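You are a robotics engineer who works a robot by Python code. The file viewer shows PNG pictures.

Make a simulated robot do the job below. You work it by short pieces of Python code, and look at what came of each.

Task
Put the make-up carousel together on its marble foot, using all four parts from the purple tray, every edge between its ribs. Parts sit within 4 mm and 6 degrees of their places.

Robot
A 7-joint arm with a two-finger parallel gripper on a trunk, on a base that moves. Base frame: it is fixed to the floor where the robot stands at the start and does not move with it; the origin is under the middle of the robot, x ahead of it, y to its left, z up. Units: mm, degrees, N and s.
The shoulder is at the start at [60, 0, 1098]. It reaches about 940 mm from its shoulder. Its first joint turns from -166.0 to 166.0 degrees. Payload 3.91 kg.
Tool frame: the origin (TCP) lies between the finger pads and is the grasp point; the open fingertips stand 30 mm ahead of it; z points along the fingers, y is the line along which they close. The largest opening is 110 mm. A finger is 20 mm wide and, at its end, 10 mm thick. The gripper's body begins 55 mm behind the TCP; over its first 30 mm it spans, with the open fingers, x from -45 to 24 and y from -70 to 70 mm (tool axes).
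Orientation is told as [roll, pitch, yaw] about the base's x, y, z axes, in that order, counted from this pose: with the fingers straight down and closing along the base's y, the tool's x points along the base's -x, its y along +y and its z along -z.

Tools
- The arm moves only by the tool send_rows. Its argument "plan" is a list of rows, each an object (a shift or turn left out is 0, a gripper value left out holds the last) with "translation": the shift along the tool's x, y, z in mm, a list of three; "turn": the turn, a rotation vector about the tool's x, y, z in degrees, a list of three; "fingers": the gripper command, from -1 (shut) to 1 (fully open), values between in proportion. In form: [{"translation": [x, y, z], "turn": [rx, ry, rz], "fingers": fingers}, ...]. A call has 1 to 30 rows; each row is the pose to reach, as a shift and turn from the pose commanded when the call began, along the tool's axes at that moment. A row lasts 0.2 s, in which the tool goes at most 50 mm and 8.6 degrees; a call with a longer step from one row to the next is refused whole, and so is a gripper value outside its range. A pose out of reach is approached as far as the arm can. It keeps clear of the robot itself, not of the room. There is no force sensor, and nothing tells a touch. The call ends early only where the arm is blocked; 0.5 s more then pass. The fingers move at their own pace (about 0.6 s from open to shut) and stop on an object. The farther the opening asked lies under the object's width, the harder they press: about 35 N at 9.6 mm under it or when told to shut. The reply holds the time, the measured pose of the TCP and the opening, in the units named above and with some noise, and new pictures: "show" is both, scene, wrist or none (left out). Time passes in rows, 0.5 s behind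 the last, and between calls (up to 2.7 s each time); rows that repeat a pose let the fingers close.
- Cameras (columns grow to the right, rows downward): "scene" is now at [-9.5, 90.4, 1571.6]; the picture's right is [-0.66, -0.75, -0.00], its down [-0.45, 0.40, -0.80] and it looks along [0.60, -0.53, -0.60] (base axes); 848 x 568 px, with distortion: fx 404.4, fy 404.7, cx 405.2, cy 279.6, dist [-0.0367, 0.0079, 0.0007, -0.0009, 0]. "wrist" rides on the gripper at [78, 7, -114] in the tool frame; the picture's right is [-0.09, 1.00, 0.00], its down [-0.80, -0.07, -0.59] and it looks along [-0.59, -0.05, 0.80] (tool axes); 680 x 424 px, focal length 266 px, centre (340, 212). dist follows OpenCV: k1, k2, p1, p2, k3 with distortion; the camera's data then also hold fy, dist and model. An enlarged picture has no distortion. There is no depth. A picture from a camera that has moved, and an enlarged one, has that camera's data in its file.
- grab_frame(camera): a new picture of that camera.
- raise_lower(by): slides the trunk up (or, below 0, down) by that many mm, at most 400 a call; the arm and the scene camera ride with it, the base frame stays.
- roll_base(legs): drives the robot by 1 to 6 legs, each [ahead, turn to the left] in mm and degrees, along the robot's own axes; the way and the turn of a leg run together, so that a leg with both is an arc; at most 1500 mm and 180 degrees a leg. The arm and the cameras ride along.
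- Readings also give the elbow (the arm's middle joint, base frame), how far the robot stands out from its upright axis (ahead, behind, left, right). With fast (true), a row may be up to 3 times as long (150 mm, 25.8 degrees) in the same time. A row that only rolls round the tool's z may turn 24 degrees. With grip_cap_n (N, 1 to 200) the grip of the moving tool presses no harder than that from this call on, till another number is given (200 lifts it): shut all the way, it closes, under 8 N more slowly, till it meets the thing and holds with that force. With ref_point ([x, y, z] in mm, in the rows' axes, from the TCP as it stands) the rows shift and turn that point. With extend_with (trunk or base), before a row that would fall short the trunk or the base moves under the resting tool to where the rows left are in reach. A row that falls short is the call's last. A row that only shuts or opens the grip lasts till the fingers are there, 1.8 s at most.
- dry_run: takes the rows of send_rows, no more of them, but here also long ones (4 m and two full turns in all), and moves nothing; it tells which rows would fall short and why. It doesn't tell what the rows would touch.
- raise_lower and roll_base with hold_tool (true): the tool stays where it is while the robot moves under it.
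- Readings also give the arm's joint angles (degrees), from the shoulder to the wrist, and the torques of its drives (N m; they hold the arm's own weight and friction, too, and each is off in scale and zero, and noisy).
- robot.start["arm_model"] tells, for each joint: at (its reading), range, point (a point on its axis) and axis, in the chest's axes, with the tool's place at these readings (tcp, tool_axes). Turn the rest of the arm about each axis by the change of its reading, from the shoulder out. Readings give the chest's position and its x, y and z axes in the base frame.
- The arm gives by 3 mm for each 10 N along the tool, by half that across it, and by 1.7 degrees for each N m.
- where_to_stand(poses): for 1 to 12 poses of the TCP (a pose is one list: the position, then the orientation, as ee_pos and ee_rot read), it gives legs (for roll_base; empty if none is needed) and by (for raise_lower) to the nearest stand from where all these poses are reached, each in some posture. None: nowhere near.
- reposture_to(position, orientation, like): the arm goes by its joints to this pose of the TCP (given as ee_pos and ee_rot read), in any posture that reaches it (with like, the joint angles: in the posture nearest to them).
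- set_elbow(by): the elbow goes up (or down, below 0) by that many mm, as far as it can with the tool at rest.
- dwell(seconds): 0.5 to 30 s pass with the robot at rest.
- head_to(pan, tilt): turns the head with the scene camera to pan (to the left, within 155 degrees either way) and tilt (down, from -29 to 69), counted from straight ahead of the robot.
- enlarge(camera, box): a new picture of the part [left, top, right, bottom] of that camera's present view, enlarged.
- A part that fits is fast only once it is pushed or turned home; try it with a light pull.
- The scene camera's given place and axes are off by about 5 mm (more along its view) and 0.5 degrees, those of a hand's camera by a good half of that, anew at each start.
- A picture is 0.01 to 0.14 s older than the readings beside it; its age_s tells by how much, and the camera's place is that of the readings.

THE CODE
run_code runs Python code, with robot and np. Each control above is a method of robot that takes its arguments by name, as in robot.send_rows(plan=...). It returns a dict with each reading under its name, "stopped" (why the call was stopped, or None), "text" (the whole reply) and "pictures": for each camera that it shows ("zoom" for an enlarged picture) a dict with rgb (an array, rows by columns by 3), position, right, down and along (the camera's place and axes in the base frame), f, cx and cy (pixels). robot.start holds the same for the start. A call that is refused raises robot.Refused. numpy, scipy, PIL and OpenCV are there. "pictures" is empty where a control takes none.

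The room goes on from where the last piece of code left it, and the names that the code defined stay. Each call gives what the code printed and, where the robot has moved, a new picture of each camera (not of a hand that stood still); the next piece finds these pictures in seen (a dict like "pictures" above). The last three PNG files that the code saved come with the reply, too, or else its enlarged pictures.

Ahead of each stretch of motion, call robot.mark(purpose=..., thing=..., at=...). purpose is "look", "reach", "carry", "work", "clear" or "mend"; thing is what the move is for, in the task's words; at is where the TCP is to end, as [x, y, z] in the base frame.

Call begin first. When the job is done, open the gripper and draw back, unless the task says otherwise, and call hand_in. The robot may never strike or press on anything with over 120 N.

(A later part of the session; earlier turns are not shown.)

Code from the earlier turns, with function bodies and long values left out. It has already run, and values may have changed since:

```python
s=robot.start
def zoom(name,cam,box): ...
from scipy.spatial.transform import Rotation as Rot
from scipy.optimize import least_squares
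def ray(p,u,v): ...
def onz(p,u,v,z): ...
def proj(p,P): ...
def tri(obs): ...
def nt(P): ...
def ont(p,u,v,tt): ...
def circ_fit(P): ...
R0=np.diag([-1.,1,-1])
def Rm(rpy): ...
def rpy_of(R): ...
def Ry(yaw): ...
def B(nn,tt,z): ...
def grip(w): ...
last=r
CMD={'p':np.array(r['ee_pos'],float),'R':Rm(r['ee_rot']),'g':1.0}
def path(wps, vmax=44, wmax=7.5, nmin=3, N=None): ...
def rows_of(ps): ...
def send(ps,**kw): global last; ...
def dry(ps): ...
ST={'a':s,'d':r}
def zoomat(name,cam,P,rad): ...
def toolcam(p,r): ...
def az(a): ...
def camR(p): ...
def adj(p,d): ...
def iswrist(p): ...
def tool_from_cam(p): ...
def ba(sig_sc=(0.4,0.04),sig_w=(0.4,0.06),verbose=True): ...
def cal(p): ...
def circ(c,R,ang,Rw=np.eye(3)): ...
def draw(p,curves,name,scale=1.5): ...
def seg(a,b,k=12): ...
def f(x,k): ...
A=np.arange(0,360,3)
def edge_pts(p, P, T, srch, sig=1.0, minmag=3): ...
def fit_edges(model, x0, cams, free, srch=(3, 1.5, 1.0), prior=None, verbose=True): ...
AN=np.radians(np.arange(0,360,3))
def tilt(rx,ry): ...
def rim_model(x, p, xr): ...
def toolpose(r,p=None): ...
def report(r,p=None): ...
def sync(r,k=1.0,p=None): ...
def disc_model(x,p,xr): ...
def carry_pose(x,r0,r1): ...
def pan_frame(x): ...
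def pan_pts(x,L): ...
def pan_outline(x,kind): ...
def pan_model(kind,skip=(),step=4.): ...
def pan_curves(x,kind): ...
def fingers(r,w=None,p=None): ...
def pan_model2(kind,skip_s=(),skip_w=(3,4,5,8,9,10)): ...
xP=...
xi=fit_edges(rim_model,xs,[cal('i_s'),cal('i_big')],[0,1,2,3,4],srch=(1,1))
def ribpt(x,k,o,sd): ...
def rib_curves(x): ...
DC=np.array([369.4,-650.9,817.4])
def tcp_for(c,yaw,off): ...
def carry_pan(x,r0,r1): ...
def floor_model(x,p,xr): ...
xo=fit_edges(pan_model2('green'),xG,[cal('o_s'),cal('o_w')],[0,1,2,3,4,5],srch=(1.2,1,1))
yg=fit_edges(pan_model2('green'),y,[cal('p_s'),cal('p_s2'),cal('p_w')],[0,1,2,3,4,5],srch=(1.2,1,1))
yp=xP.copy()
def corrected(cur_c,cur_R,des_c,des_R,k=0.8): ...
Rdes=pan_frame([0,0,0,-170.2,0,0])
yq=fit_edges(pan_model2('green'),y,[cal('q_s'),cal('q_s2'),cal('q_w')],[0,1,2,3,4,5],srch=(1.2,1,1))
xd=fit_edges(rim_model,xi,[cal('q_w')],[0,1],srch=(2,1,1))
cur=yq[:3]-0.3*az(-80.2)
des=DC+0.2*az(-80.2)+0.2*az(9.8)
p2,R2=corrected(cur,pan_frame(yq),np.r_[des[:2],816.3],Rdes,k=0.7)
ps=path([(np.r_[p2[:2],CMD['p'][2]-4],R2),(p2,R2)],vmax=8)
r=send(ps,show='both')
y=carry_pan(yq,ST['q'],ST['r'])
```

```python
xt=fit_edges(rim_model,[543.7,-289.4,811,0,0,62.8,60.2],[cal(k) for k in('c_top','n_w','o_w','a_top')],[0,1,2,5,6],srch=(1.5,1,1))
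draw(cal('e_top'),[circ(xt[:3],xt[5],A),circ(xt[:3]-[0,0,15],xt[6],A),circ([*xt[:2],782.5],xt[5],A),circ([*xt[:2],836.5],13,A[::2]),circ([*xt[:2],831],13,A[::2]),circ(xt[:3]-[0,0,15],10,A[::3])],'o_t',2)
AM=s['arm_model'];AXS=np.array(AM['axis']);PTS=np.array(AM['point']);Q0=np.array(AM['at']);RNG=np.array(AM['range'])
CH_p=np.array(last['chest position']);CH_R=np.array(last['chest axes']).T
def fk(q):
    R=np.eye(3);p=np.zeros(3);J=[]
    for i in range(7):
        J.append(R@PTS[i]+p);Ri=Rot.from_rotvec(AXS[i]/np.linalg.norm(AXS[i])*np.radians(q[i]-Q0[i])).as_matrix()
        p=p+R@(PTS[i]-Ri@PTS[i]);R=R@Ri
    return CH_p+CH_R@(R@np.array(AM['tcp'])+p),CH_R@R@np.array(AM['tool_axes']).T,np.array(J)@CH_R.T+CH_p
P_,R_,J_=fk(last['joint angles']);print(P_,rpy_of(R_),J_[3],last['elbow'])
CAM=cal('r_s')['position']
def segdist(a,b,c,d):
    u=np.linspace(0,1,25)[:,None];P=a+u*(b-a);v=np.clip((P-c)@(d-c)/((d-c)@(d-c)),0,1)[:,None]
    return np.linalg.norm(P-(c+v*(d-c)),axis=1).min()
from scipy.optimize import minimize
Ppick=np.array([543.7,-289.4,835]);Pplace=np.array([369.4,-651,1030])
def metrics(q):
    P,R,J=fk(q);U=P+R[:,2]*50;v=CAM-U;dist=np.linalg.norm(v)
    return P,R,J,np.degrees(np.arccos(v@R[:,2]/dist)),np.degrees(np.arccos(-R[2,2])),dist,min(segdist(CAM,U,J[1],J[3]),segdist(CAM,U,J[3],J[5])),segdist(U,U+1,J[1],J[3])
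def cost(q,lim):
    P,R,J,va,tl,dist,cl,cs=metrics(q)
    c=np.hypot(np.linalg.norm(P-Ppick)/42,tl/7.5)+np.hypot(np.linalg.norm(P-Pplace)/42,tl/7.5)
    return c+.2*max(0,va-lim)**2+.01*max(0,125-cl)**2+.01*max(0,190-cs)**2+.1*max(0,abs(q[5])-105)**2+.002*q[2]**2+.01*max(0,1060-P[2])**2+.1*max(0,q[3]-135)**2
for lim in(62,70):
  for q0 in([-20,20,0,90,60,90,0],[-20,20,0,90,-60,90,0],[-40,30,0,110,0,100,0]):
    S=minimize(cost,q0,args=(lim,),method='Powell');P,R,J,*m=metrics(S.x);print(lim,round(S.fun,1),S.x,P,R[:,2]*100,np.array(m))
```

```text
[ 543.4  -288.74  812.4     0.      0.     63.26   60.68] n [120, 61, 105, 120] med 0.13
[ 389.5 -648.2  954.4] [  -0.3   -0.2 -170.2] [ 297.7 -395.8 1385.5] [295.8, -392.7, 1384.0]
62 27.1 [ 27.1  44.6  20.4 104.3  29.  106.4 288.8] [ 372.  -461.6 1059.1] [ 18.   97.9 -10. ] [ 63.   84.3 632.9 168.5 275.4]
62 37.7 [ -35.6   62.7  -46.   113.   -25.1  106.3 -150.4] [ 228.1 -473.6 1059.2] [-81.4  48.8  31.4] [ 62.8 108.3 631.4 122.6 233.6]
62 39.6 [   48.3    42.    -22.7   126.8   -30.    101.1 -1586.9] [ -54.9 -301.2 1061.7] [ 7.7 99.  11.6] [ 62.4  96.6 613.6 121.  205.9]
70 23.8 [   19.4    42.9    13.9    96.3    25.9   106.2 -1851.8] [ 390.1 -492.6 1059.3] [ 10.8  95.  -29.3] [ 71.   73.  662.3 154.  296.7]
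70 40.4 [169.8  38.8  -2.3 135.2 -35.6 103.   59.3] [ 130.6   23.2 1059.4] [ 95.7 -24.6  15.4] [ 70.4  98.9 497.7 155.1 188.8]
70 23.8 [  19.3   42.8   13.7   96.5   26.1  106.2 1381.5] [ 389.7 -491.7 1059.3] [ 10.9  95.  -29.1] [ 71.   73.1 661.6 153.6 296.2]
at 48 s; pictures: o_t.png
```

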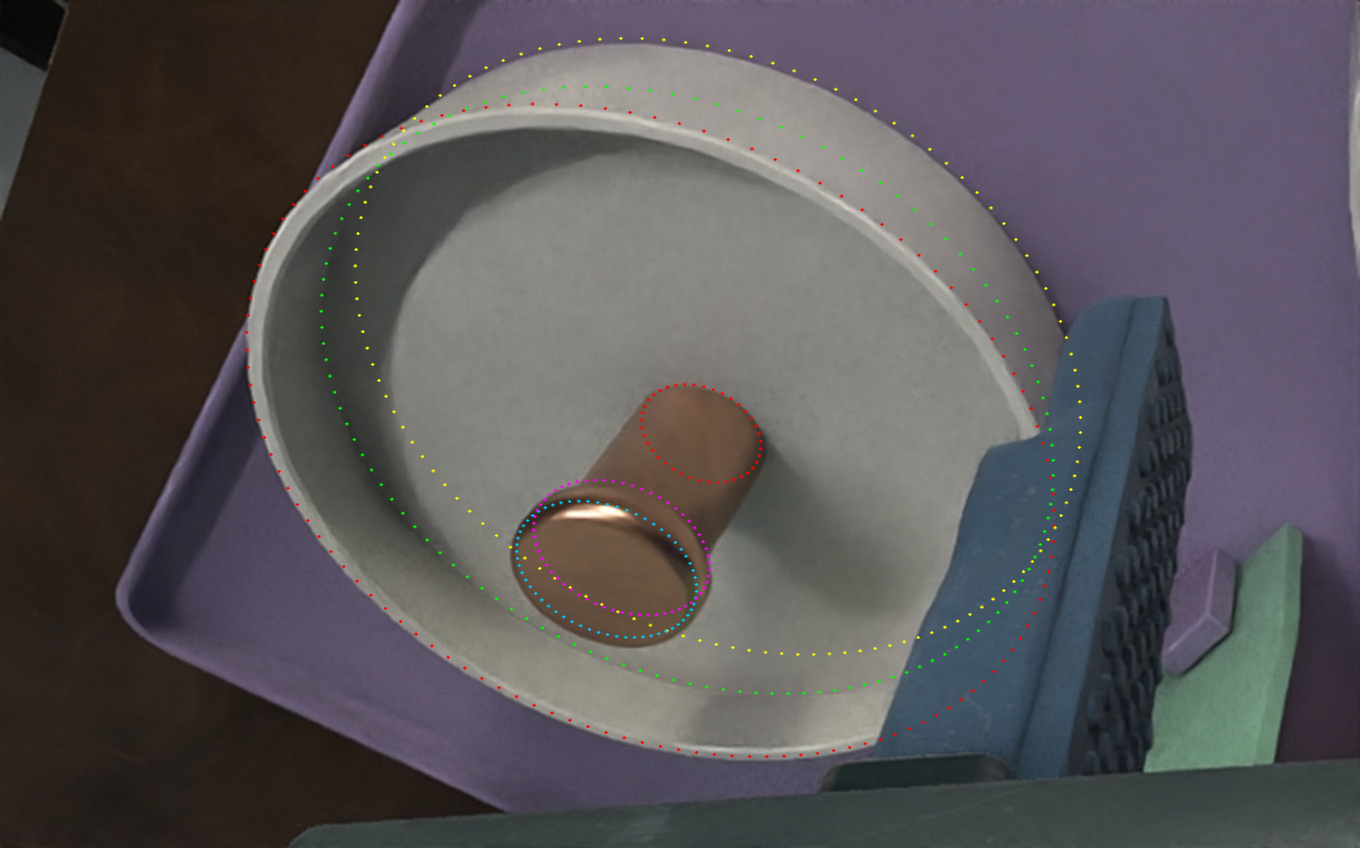

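```python
p0=CMD['p'].copy()
robot.mark(purpose='clear',thing='green panel',at=(p0+[0,0,50]).round().tolist())
r=send([(p0,CMD['R'],grip(26))],show='both');ST['s']=r
zoomat('s_s','scene',DC+[0,0,55],105);
tk=np.array([543.4,-288.8,830.5]);YT=-24.7
ps=path([(p0+[0,0,48],None,grip(28)),(p0+[22,45,68],Ry(-152),grip(34)),(tk+[-55,-110,135],Ry(-75),grip(46)),(tk+[0,0,62],Ry(YT),grip(48))],vmax=40,wmax=7.8)
dry(ps)
robot.mark(purpose='reach',thing='small top dish by its knob',at=tk.round().tolist())
r=send(ps,show='both');ST['t']=r;report(r)
zoom('t_w','wrist',[180,0,500,260]);
xtw=fit_edges(rim_model,xt,[cal('t_w')],[0,1,2],srch=(2,1,1))
```

```text
rows 1 stopped None t 48.7 pos [390.2, -647.0, 951.1] rot [-0.3, -0.1, -170.1] w 26.5 err [-1.2 -0.1 -0.4] [-0.1  0.1 -0.1]
 q [-3.5, 35.9, -12.0, 101.4, 9.9, 44.1, 99.0] tau [0.77, -19.03, -2.07, -5.21, 0.06, -0.03, 0.14] elbow [295.8, -392.7, 1384.0] chest [124.3, -135.9, 1098.9]
s_s {'f': 2293.1, 'cx': -396.6, 'cy': 286.7} (572, 848, 3)
21 every row is in reach
rows 21 stopped None t 53.3 pos [543.7, -289.7, 891.8] rot [-0.1, -0.1, -24.8] w 47.6 err [ 0.3 -0.9 -0.7] [-0.1 -0.1 -0.1]
 q [-26.2, 32.5, 19.4, 126.0, -25.3, 25.1, 33.1] tau [1.16, -15.52, 0.89, -4.38, 0.22, -0.01, 0.12] elbow [363.5, -295.6, 1399.8] chest [124.4, -135.9, 1099.0]
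cam-tool [ 544.38 -290.07  890.18] [ -0.08  -0.05 -24.82] -cmd [ 0.98 -1.27 -2.32] [-0.1  -0.01 -0.12]
t_w {'f': 434.5, 'cx': 340.0, 'cy': 345.7} (424, 680, 3)
[ 544.67 -290.09  811.22    0.      0.     63.26   60.68] n [107] med 0.08
at 53 s; pictures: scene, wrist, s_s.png, t_w.png
```

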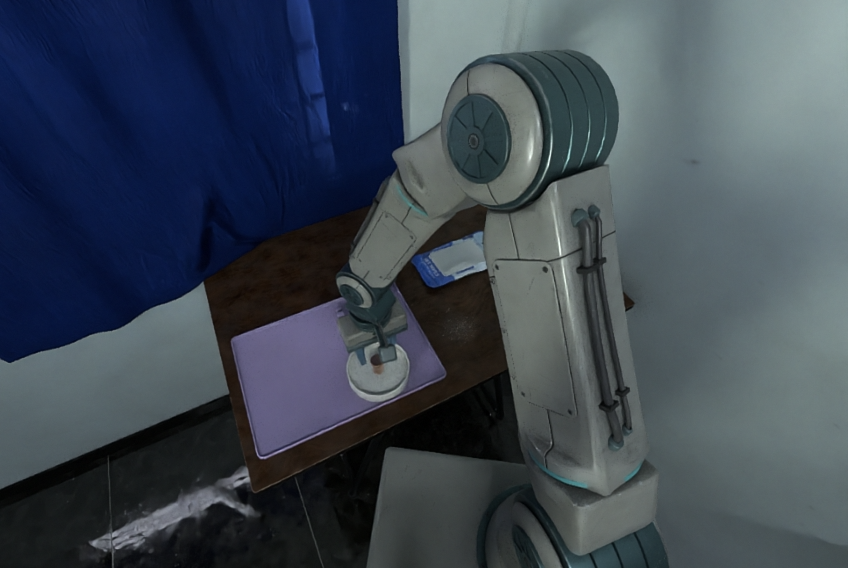

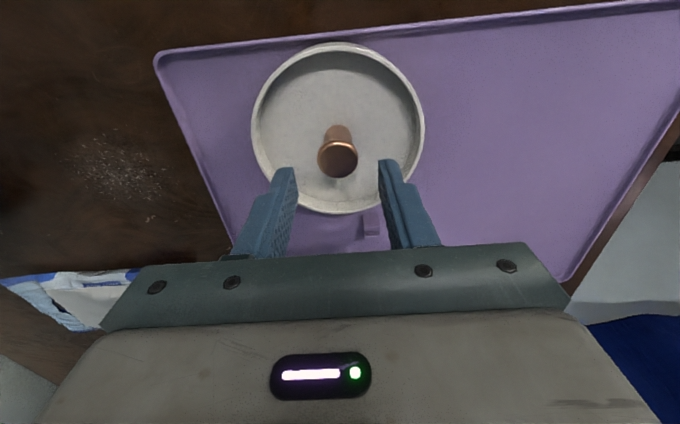

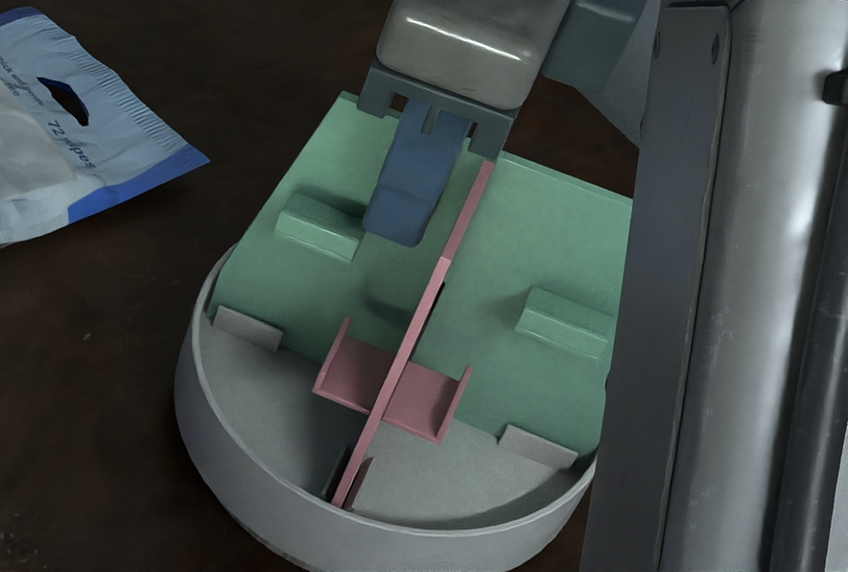

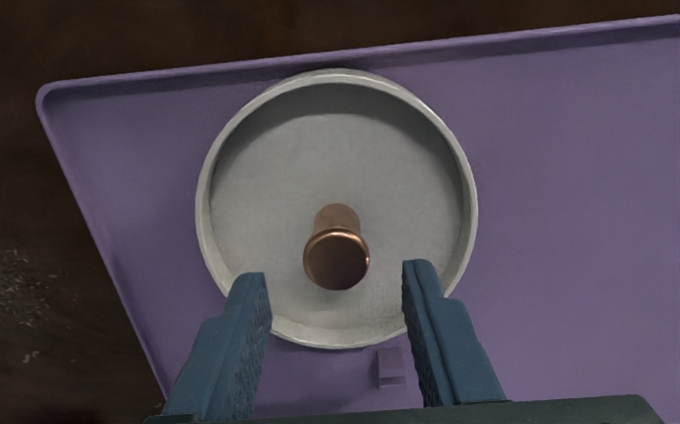

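```python
tk=CMD['p']+[0.3,0,-60.7]
ps=path([(tk,None,grip(40))],vmax=22)
ps+=[(tk,CMD['R'],grip(40)),(tk,CMD['R'],-1.0)]
r=send(ps,show='both');ST['u']=r;report(r)
zoom('u_w','wrist',[130,0,550,270]);
xu=fit_edges(rim_model,xt,[cal('u_w')],[0,1,2,3,4],srch=(2,1.5,1,1))
pc,Rc=toolpose(ST['u']);print(Rc.T@(xu[:3]-pc),Rc.T@tilt(xu[3],xu[4])[:,2]*57.3)
def tilted(yaw,azm,tl): return Rot.from_rotvec(np.radians(tl)*az(azm-90)).as_matrix()@Ry(yaw)
RL=tilted(-15,82,80);print(RL[:,2])
PL=np.array([400,-475,1105.])
p0=CMD['p'].copy()
ps=path([(p0+[0,0,45],None),(p0+[-35,-45,150],tilted(-22,82,25)),(PL,RL)],vmax=40,wmax=7.5)
dry(ps)
def ik(P,R,q0):
    q0=np.array(q0,float)
    f=lambda q:np.r_[fk(q)[0]-P,200*Rot.from_matrix(fk(q)[1]@R.T).as_rotvec(),0.01*(q-q0)]
    return least_squares(f,q0).x
q=r['joint angles']
for p_,R_,g_ in ps:
    q=ik(p_,R_,q);P,R,J,*m=metrics(q);print(q,J[5],np.array(m))
```

```text
rows 6 stopped None t 55.3 pos [543.4, -289.6, 832.7] rot [0.0, 0.0, -24.9] w 25.9 err [-0.3 -0.8  0.9] [ 0.   0.  -0.2]
 q [-31.7, 40.6, 12.7, 125.0, -29.2, 17.2, 36.8] tau [0.26, -17.25, -0.4, -2.61, -0.04, 0.2, 0.18] elbow [405.9, -299.6, 1359.3] chest [124.4, -135.8, 1098.9]
cam-tool [ 543.27 -290.18  833.02] [ -0.01   0.06 -24.77] -cmd [-0.43 -1.38  1.22] [ 0.02  0.06 -0.07]
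u_w {'f': 418.4, 'cx': 340.0, 'cy': 332.9} (424, 680, 3)
[ 543.16 -289.99  811.09   -2.01   -4.6    63.26   60.68] n [71] med 0.17
[ 0.1  0.1 21.9] [  5.1  -0.1 -57.1]
[ 0.1  1.  -0.2]
13 every row is in reach
code43:21: RuntimeWarning: invalid value encountered in arccos
  return P,R,J,np.degrees(np.arccos(v@R[:,2]/dist)),np.degrees(np.arccos(-R[2,2])),dist,min(segdist(CAM,U,J[1],J[3]),segdist(CAM,U,J[3],J[5])),segdist(U,U+1,J[1],J[3])
[-30.9  39.3  13.9 125.3 -28.7  18.4  36.2] [ 543.7 -288.8 1048.3] [153.8   nan 848.6 113.7 499.9]
[-28.3  35.4  17.  125.7 -26.5  22.2  34.2] [ 543.7 -288.8 1076.8] [153.    nan 823.1 116.7 484.7]
[-13.2  32.2  29.5 125.6 -17.6  28.   21. ] [ 535.1 -320.1 1114.3] [147.5   7.2 786.8 137.7 461.7]
[  2.8  31.   40.7 124.9  -8.3  35.    6.8] [ 518.1 -365.1 1144.6] [140.   15.4 752.8 164.  436.3]
[ 15.4  31.5  48.2 123.   -1.2  43.2  -4.6] [ 499.6 -411.9 1165.2] [131.6  23.6 723.9 191.  413.6]
[ 24.7  33.3  52.9 120.6   3.9  51.1 -12.9] [ 481.3 -454.8 1176.4] [123.1  31.7 699.8 213.8 395.5]
[ 31.7  35.8  55.8 117.6   7.6  59.5 -18.9] [ 462.6 -496.6 1182.8] [114.   39.9 677.2 229.6 378.6]
[ 36.8  38.9  57.3 114.1  10.3  68.2 -23. ] [ 444.  -537.  1184.3] [104.4  48.1 656.7 233.5 362.6]
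[ 40.6  42.4  58.  110.3  12.5  76.9 -25.6] [ 425.4 -575.6 1180.7] [ 94.4  56.3 639.2 235.1 347.1]
[ 43.3  46.3  58.1 106.3  14.3  85.4 -27.2] [ 406.8 -612.2 1171.9] [ 84.   64.5 625.7 235.1 332. ]
[ 45.2  50.5  57.8 102.1  16.2  93.6 -27.8] [ 388.4 -646.3 1157.8] [ 73.4  72.6 617.  233.7 316.9]
[ 46.1  53.4  57.4  99.3  17.5  98.8 -27.9] [ 376.5 -667.2 1145.8] [ 66.4  78.  614.4 231.7 307. ]
[ 46.4  54.5  57.2  98.3  18.  100.8 -27.8] [ 371.9 -674.9 1140.6] [ 63.8  80.  614.1 231.  303.1]
at 55 s; pictures: scene, wrist, u_w.png
```

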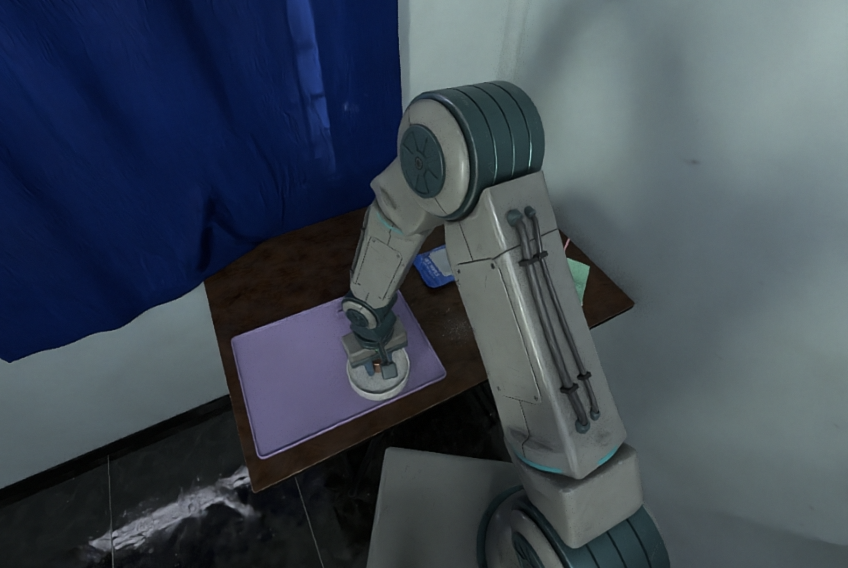

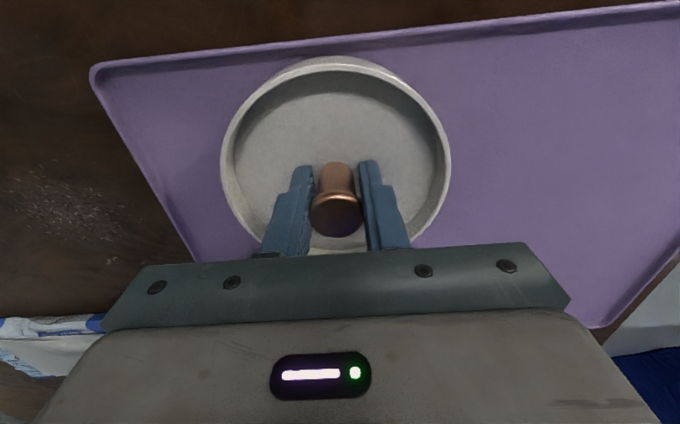

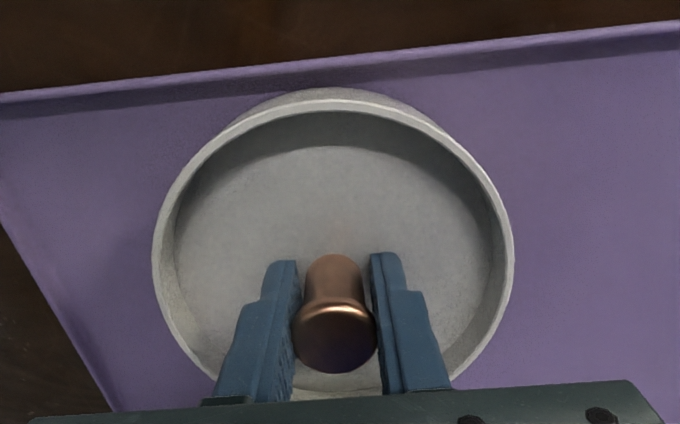

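```python
zoomat('u_s','scene',[543,-289,815],80)
xu=fit_edges(rim_model,[543.3,-290,814,0,0,63.26,60.68],[cal('u_w')],[0,1,2,3,4],srch=(1,1,1))
xus=fit_edges(rim_model,xt,[cal('u_s')],[0,1,2,3,4],srch=(1,1,1))
def top_curves(x):
    Rw=tilt(x[3],x[4]);return [circ(x[:3],x[5],A,Rw),circ(x[:3],x[6],A,Rw),circ(x[:3]-29.9*Rw[:,2],x[5],A,Rw)]
draw(cal('u_w'),top_curves(xu),'o_uw',2);draw(cal('u_s'),top_curves(xt),'o_us')
pc,Rc=toolpose(ST['u']);print(Rc.T@(xu[:3]-pc),Rc.T@tilt(xu[3],xu[4])[:,2]*57.3)
```

```text
u_s {'f': 2847.6, 'cx': 637.3, 'cy': -295.9} (572, 848, 3)
[ 542.38 -290.91  812.31    0.15   -3.62   63.26   60.68] n [70] med 0.13
[ 543.42 -289.66  811.33    3.69   -2.89   63.26   60.68] n [68] med 0.15
[ 0.5 -1.  20.7] [  3.3  -1.7 -57.2]
at 55 s; pictures: u_s.png, o_uw.png, o_us.png
```

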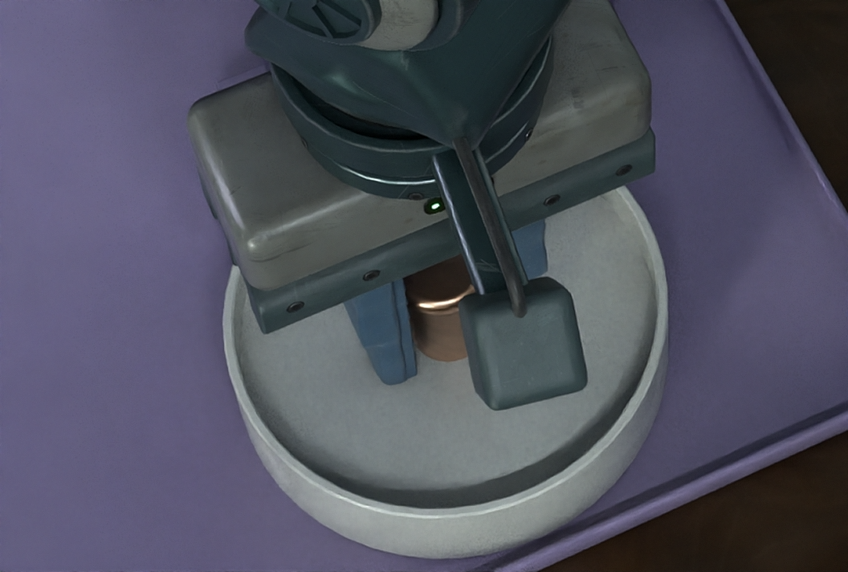

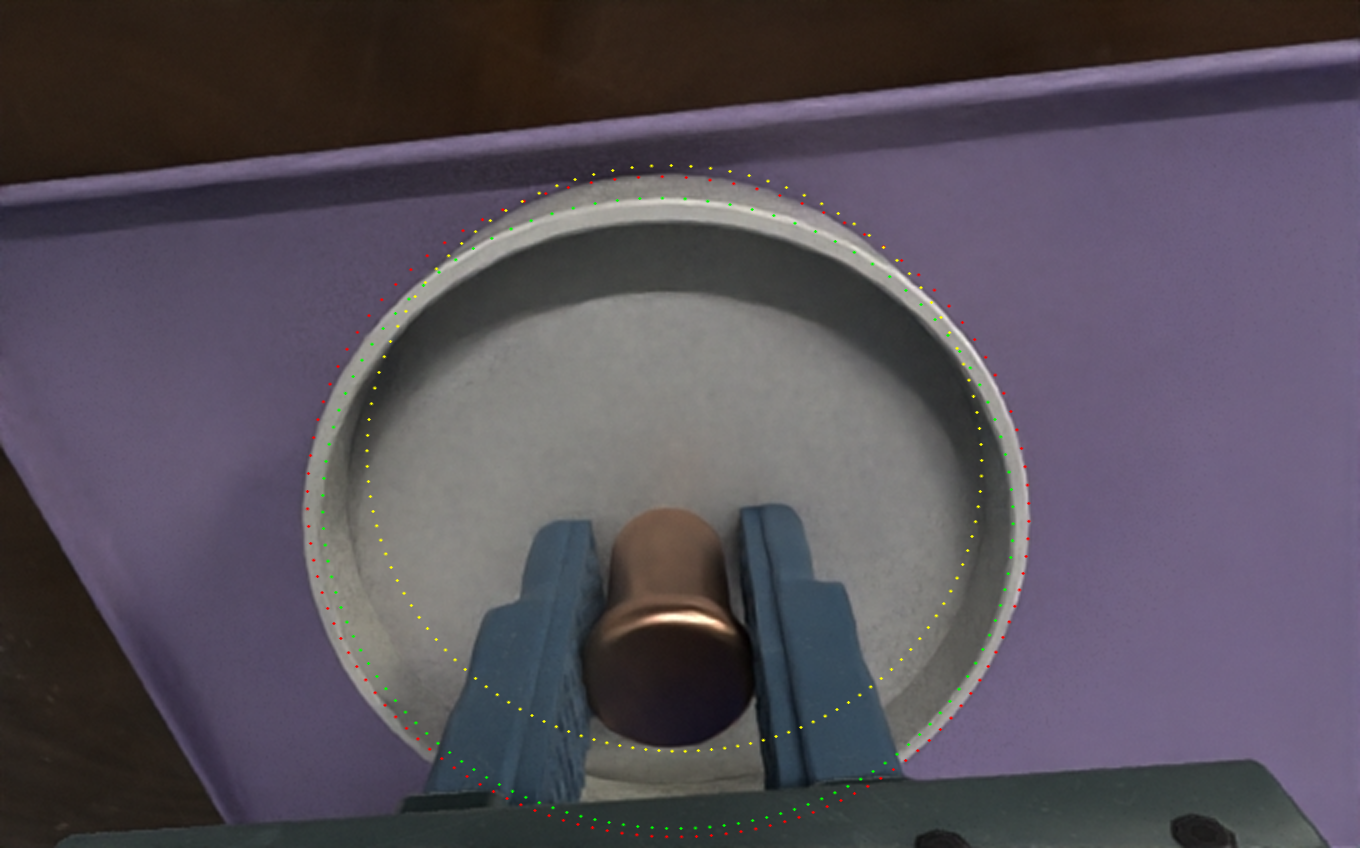

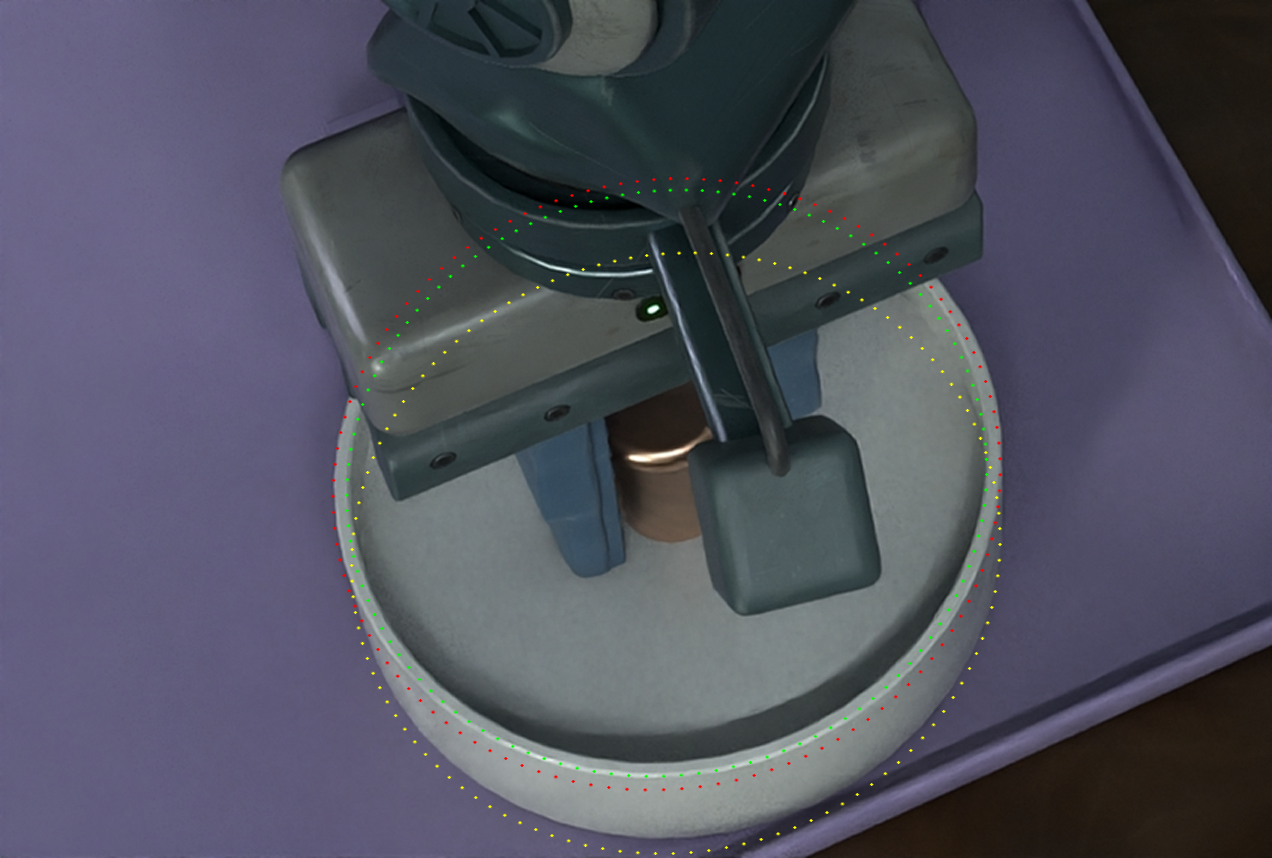

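```python
def fit_pts(x0,obs,free=(0,1,2,3,4)):
    # obs: (cam,u,v,radius,depth below rim)
    free=list(free)
    def res(y):
        x=np.array(x0,float);x[free]=y;Rw=tilt(x[3],x[4]);o=[]
        for a,u,v,R,dz in obs:
            oo,d=ray(cal(a),u,v);c=x[:3]-dz*Rw[:,2];P=oo+d*((c-oo)@Rw[:,2])/(d@Rw[:,2]);o.append(np.linalg.norm(P-c)-R)
        return np.array(o)
    S=least_squares(res,np.array(x0,float)[free]);x=np.array(x0,float);x[free]=S.x;print(x,S.fun);return x
ob=[('u_w',152,255,63.26,0),('u_w',514,255,63.26,0),('u_w',335,111,60.68,0),('u_w',216,380,63.26,0),('u_w',452,380,63.26,0),('u_w',335,87,63.26,29.9),
('u_s',440,507,60.68,0),('u_s',223,330,63.26,0),('u_s',668,300,63.26,0),('u_s',440,558,63.26,29.9),('u_s',627,187,63.26,0)]
x1=fit_pts(xt,ob)
xu=fit_edges(rim_model,x1,[cal('u_w')],[0,1,2,3,4],srch=(1,1))
xuj=fit_edges(rim_model,x1,[cal('u_w'),cal('u_s')],[0,1,2,3,4],srch=(1,1))
print(Rc.T@(xu[:3]-pc),Rc.T@tilt(xu[3],xu[4])[:,2]*57.3)
draw(cal('u_w'),top_curves(xuj),'o_uw',2);draw(cal('u_s'),top_curves(xuj),'o_us')
```

```text
[ 544.9 -291.1  813.5   -0.9   -0.1   63.3   60.7] [ 0.4 -0.1 -0.3 -0.   0.1 -0.1  0.1  0.2  0.1  0.2 -0.2]
[ 544.66 -291.31  814.14   -0.87    0.29   63.26   60.68] n [92] med 0.06
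[ 544.96 -290.93  813.79   -2.11   -0.3    63.26   60.68] n [90, 85] med 0.14
[-1.8 -0.4 18.9] [  0.2   0.9 -57.3]
at 55 s; pictures: o_uw.png, o_us.png
```

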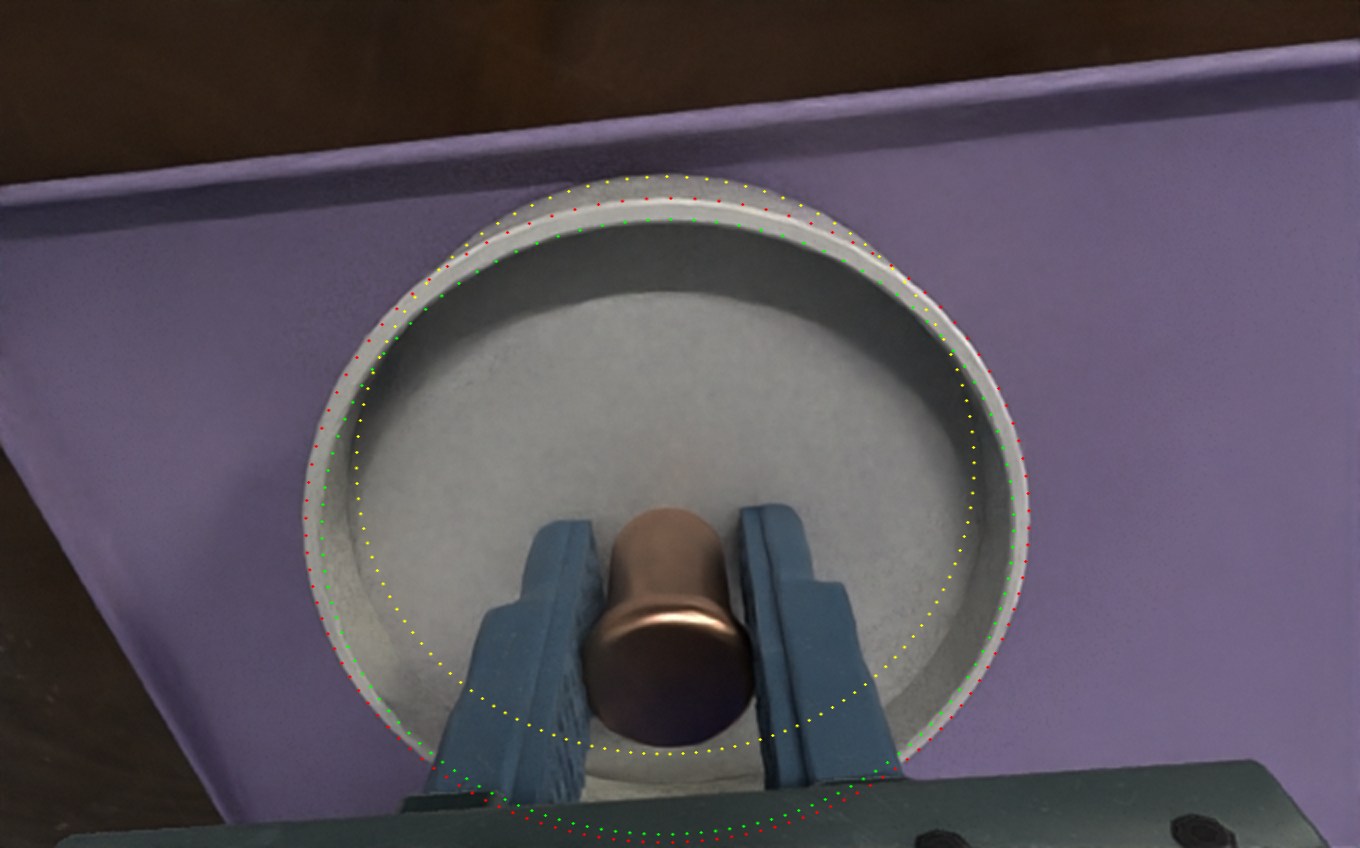

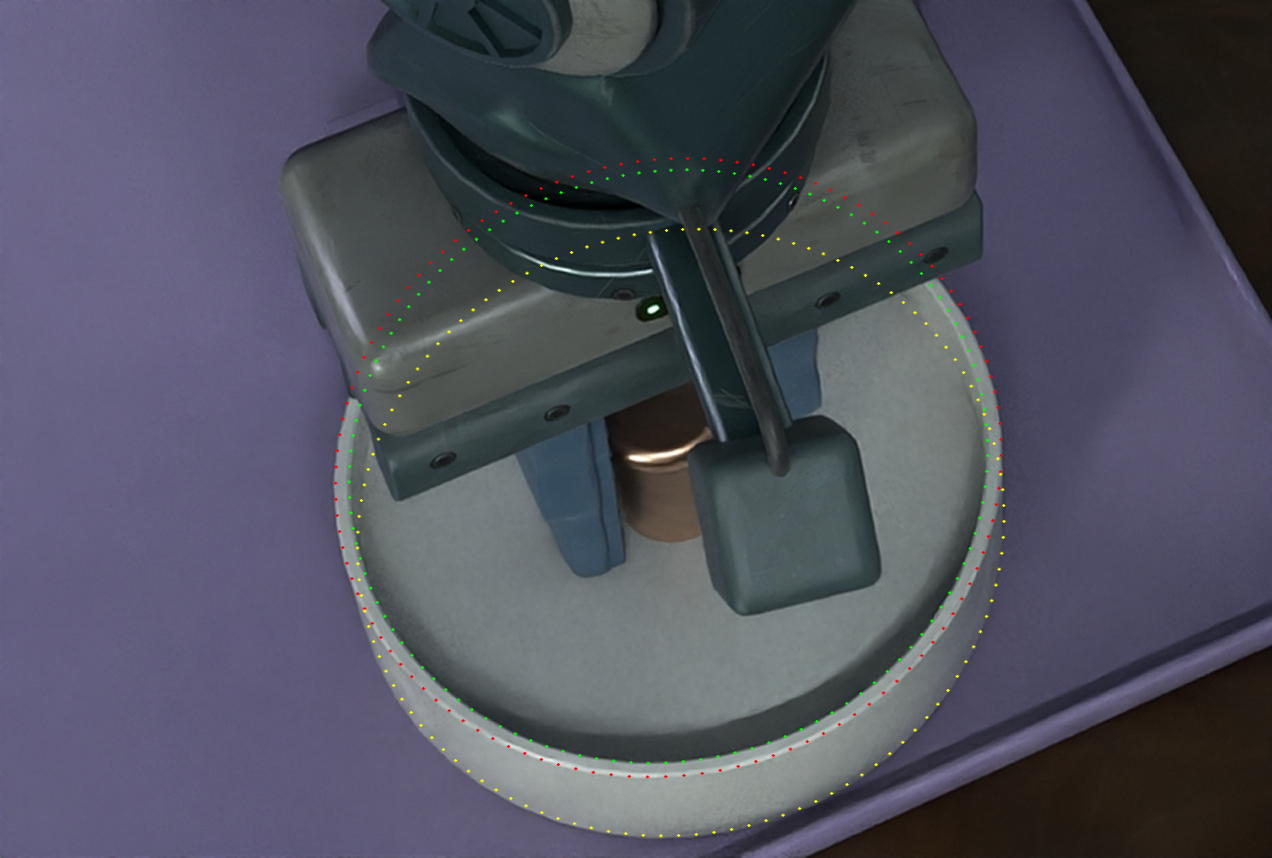

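```python
robot.mark(purpose='look',thing='ribs under the small top dish',at=PL.round().tolist())
ps=path([(p0+[0,0,45],None),(p0+[-35,-45,150],tilted(-22,82,25)),(PL,RL)],vmax=38,wmax=7.0)
r=send(ps,show='both');ST['v']=r;report(r)
pc,Rc=toolpose(r)
zoom('v_w','wrist',[130,0,550,270]);zoomat('v_s','scene',pc+Rc[:,2]*40,75);
```

```text
rows 14 stopped None t 58.6 pos [400.0, -475.4, 1104.6] rot [79.9, 6.9, -9.4] w 26.1 err [ 0.  -0.4 -0.4] [-0.   0.  -0.2]
 q [47.1, 54.9, 58.1, 98.4, 17.7, 100.5, -27.1] tau [0.73, -17.76, 6.63, -3.88, 1.17, 0.7, 0.14] elbow [103.6, -507.7, 1298.1] chest [124.3, -136.0, 1098.8]
cam-tool [ 399.74 -476.18 1104.83] [80.14  6.8  -9.44] -cmd [-0.26 -1.18 -0.17] [ 0.19 -0.13 -0.24]
v_w {'f': 418.4, 'cx': 340.0, 'cy': 332.9} (424, 680, 3)
v_s {'f': 2234.0, 'cx': -104.1, 'cy': 395.2} (572, 848, 3)
at 59 s; pictures: scene, wrist, v_w.png, v_s.png
```

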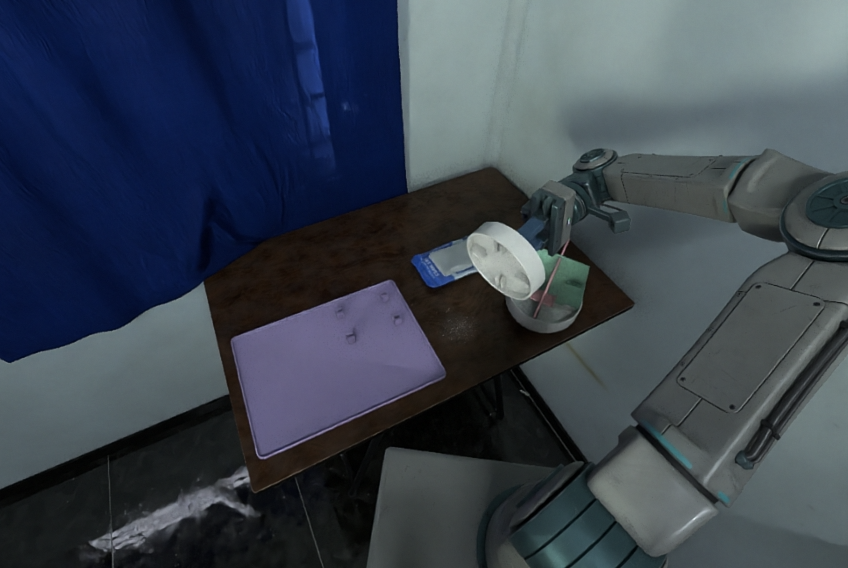

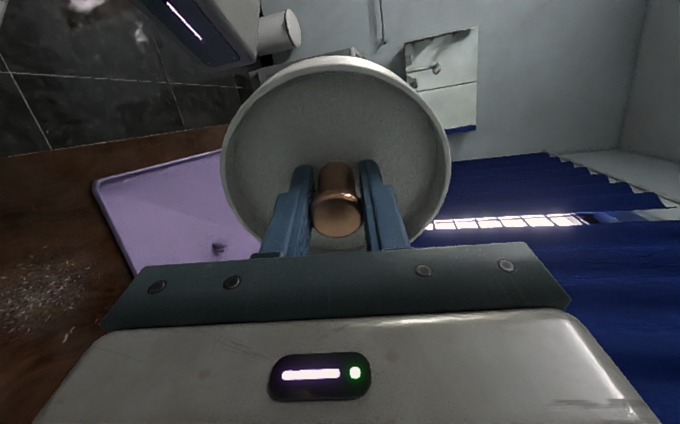

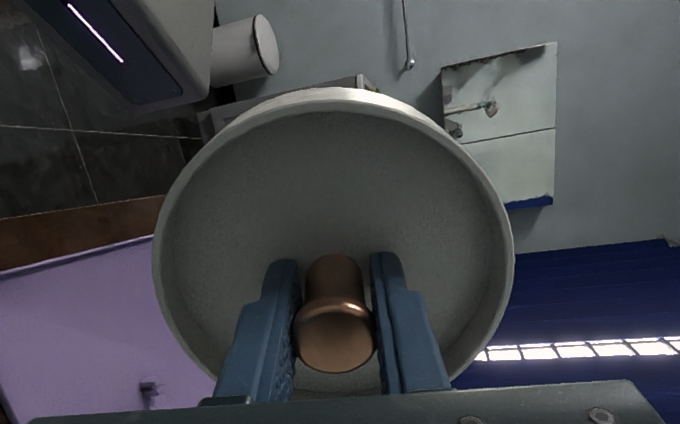

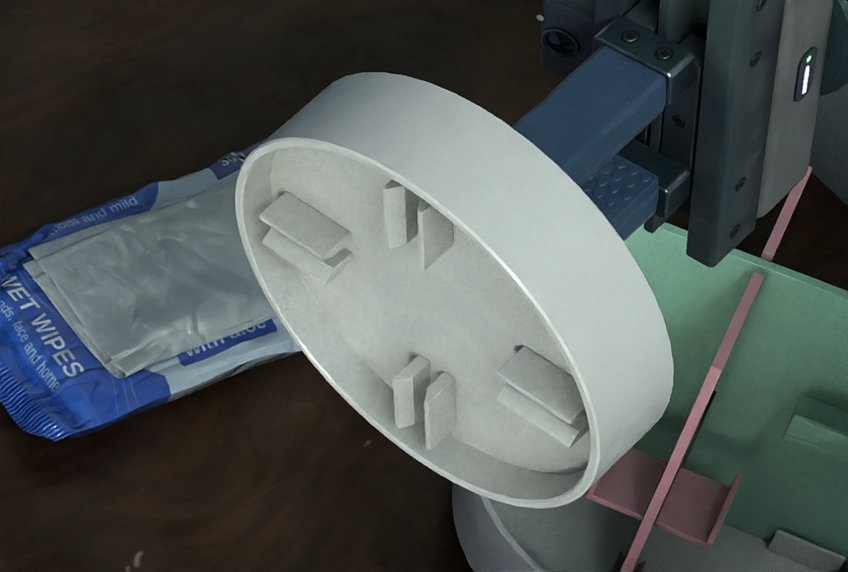

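```python
zoom('v_s2','scene',[460,228,540,302]);zoomat('v_x','scene',DC+[0,0,85],95)
def inhand(p,r):
    # camera expressed in the tool's frame turned upright (yaw 0), TCP at the origin
    pc,Rc=toolpose(r);M=R0@Rc.T;q=dict(p);q['position']=M@(p['position']-pc)
    for k in('right','down','along'): q[k]=M@p[k]
    return q
xh0=[1.8,-0.4,-18.9,-0.9,0,63.26,60.68]
hu=fit_edges(rim_model,xh0,[inhand(cal('u_w'),ST['u'])],[0,1,2,3,4],srch=(1,1))
hv=fit_edges(rim_model,hu,[inhand(cal('v_w'),ST['v'])],[0,1,2,3,4],srch=(1,1))
cs=inhand(cal('v_s2'),ST['v']);draw(cs,top_curves(hv),'o_v')
```

```text
v_s2 {'f': 3110.6, 'cx': -308.5, 'cy': 399.1} (572, 848, 3)
v_x {'f': 2458.0, 'cx': -480.2, 'cy': 339.3} (572, 848, 3)
[  1.77  -0.43 -18.88  -0.93  -0.12  63.26  60.68] n [91] med 0.07
[  1.8   -0.48 -18.76  -0.69   0.02  63.26  60.68] n [90] med 0.09
at 59 s; pictures: v_s2.png, v_x.png, o_v.png
```

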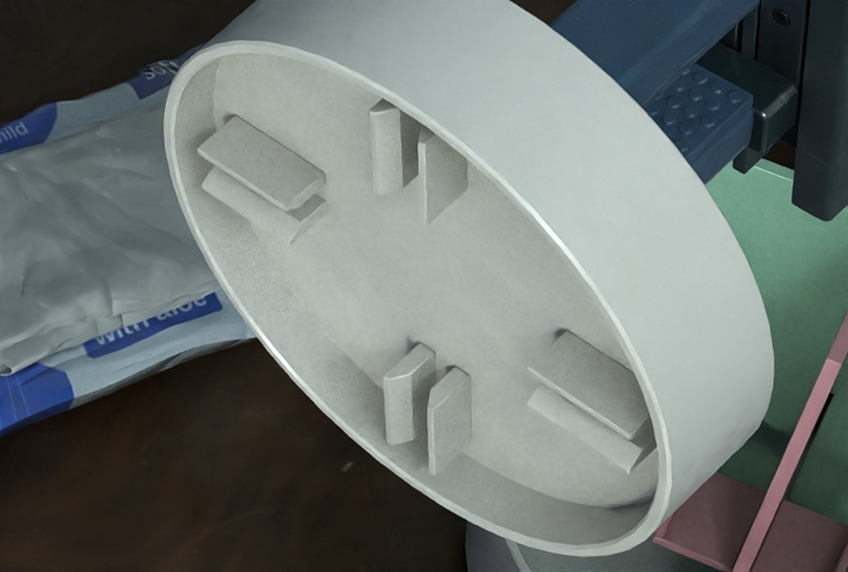

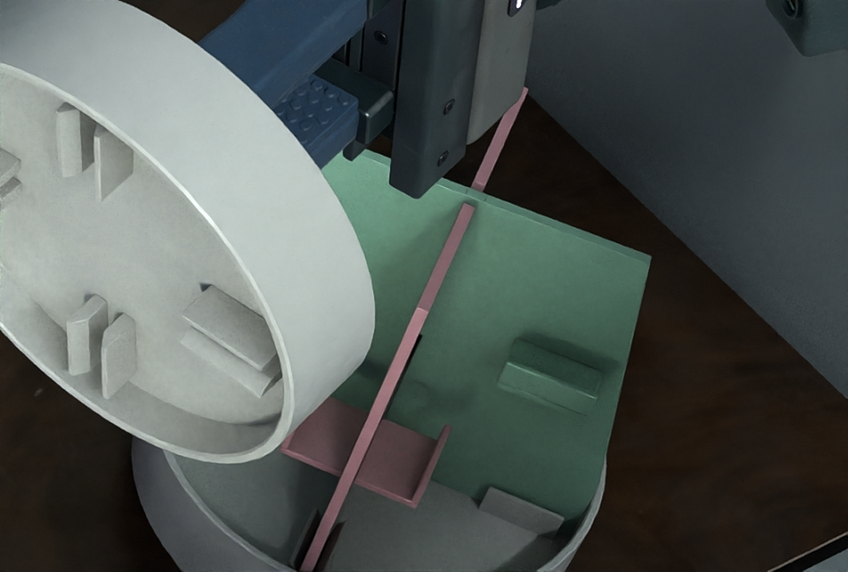

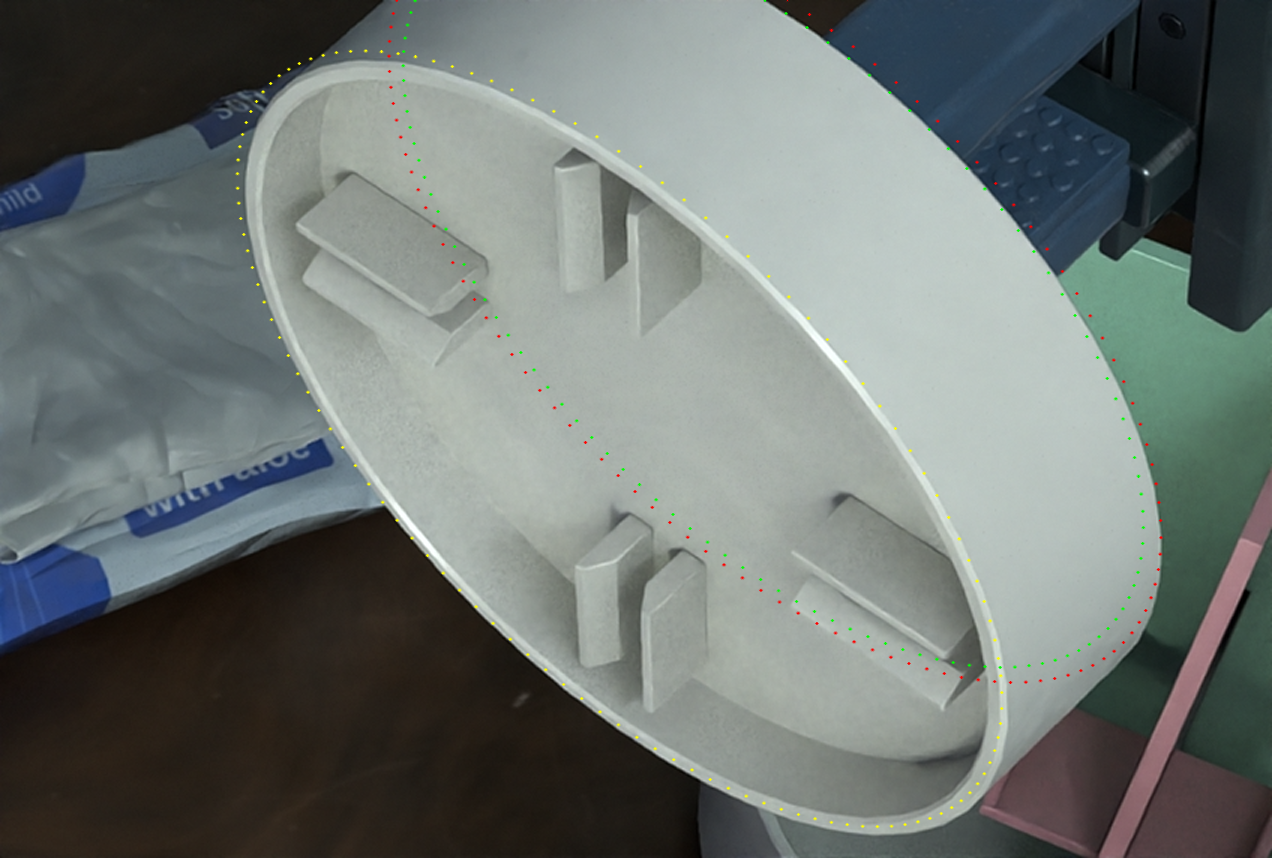

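```python
tips=[(198,150),(287,210),(202,187),(290,243),(528,368),(630,438),(528,404),(629,472),(370,111),(376,193),(419,140),(427,223),(384,378),(388,442),(428,405),(432,474)]
Rw=tilt(hv[3],hv[4])
# skirt's lower edge first, to take out the small offset of this picture
def skirt_model(x,p,xr):
    R=tilt(x[3],x[4]);e=np.c_[np.cos(AN),np.sin(AN),0*AN];T=np.c_[-np.sin(AN),np.cos(AN),0*AN]@R.T
    v=p['position']-(xr[:3]+xr[5]*e);far=(e*v).sum(1)<0
    return x[:3]+(e*np.where(far,x[5],x[6])[:,None])@R.T,T
x0=hv.copy();x0[:3]-=29.9*Rw[:,2]
P=np.array([onz(cs,*q,x0[2]) for q in[(164,125),(235,41),(672,465),(590,555),(300,385),(450,512)]]);c_,R_,e_=circ_fit(P);print(c_,R_,e_);x0[:2]=c_
sk=fit_edges(skirt_model,x0,[cs],[0,1,3,4,5,6],srch=(1.2,1,1))
Rs_=tilt(sk[3],sk[4]);idx=[]
for q in tips:
    P=onz(cs,*q,sk[2]+1)-sk[:3];k=int(np.round(np.degrees(np.arctan2(P[1],P[0]))/90))%4
    idx.append((k,int(np.hypot(P[0],P[1])>42),np.sign(P@az(90*k+90))))
print(idx)
def rp(x,k,o,sd,dz=None): return sk[:3]+Rs_@(az(x[0]+90*k)*(x[2] if o else x[1])+az(x[0]+90*k+90)*sd*x[3]+[0,0,x[4] if dz is None else dz])
def rr(x): return np.concatenate([proj(cs,rp(x,*i))[0]-q for i,q in zip(idx,tips)]+[proj(cs,rp(x,*idx[j],dz=x[5]))[0]-q for j,q in((0,(235,115)),(1,(325,173)),(4,(567,330)))])
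S=least_squares(rr,[0,28,53,5.6,1,12],loss='soft_l1')
with np.printoptions(precision=2):print(S.x)
print(S.fun.reshape(-1,2).T);RIB=S.x
with np.printoptions(precision=2):
    for q in((421,309),(526,90),(469,205),(478,188),(651,257),(649,264)):
        P=onz(cal('v_x'),*q,957);print(q,((P-DC)@az(-80.2)).round(2),((P-DC)@az(9.8)).round(2))
```

```text
[ 0.2 -1. ] 62.69451141138476 0.897771584197109
[  0.53  -1.55 -48.66  -0.4    0.05  63.12  60.15] n [120] med 0.06
[(0, 1, np.float64(1.0)), (0, 0, np.float64(1.0)), (0, 1, np.float64(-1.0)), (0, 0, np.float64(-1.0)), (2, 0, np.float64(-1.0)), (2, 1, np.float64(-1.0)), (2, 0, np.float64(1.0)), (2, 1, np.float64(1.0)), (1, 1, np.float64(-1.0)), (1, 0, np.float64(-1.0)), (1, 1, np.float64(1.0)), (1, 0, np.float64(1.0)), (3, 0, np.float64(1.0)), (3, 1, np.float64(1.0)), (3, 0, np.float64(-1.0)), (3, 1, np.float64(-1.0))]
[ 1.43 29.88 53.6   5.8   0.08 11.4 ]
[[-0.8 -1.  -0.7 -1.1 -0.5  1.  -1.3 -0.4  3.4  0.8  4.3 -1.8  0.7 -0.5
   1.4 -1.1  0.9  0.1  0.5]
 [ 0.1 -1.4 -0.7  1.7 -0.4 -2.2 -0.8 -0.9 -0.9 -0.6  1.3  0.4 -0.3  1.8
   3.3  0.   1.2  0.8  0. ]]
(421, 309) -55.52 0.32
(526, 90) 55.03 -0.85
(469, 205) -5.35 0.31
(478, 188) 3.38 -0.02
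(651, 257) 1.81 -56.2
(649, 264) -1.44 -56.41
at 59 s; pictures: none, as the robot has not moved
```

```python
YP=-80.5+90-1.4
# hand pose that makes the dish level: in-hand frame -> world
Rd=tilt(-0.7,0.0)
RP=Rot.from_euler('z',YP,degrees=True).as_matrix()@Rd.T@R0
sk_c=np.array([1.8,-0.45,-18.8])-29.9*Rd[:,2]
def tcp_top(c,R): return np.array(c)-R@R0@sk_c
TC=np.array([369.4,-650.9,0])
ph=tcp_top(TC+[0,0,967],RP);print(ph,rpy_of(RP))
Rmid=Rot.from_rotvec(0.62*Rot.from_matrix(RP@RL.T).as_rotvec()).as_matrix()@RL
ps=path([([381,-590,1088],Rmid),(ph+[0,2,26],RP),(ph,RP)],vmax=30,wmax=7.0)
robot.mark(purpose='carry',thing='small top dish onto the panels, edges between its ribs',at=tcp_top(TC+[0,0,945],RP).round().tolist())
r=send(ps,show='both');ST['w']=r;report(r)
zoom('w_w','wrist',[130,0,550,270]);zoom('w_w2','wrist',[270,0,400,90]);zoomat('w_s','scene',DC+[0,0,100],125);
```

```text
[ 367.6 -650.9 1015.7] [0.7 0.  8.1]
rows 14 stopped None t 61.9 pos [367.7, -650.2, 1015.9] rot [0.6, 0.0, 8.1] w 26.1 err [0.1 0.7 0.2] [-0.1  0.  -0. ]
 q [46.6, 40.7, 54.8, 100.5, -37.6, 59.9, -43.7] tau [1.11, -17.64, 4.89, -5.51, 0.11, 0.08, 0.17] elbow [122.4, -450.1, 1372.1] chest [124.3, -136.0, 1098.9]
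cam-tool [ 367.59 -650.37 1015.7 ] [ 0.57 -0.05  8.15] -cmd [0.01 0.56 0.  ] [-0.13 -0.07  0.05]
w_w {'f': 418.4, 'cx': 340.0, 'cy': 332.9} (424, 680, 3)
w_w2 {'f': 1255.2, 'cx': 363.6, 'cy': 998.8} (424, 680, 3)
w_s {'f': 1837.1, 'cx': -263.0, 'cy': 346.7} (572, 848, 3)
at 62 s; pictures: scene, wrist, w_w.png, w_w2.png, w_s.png
```

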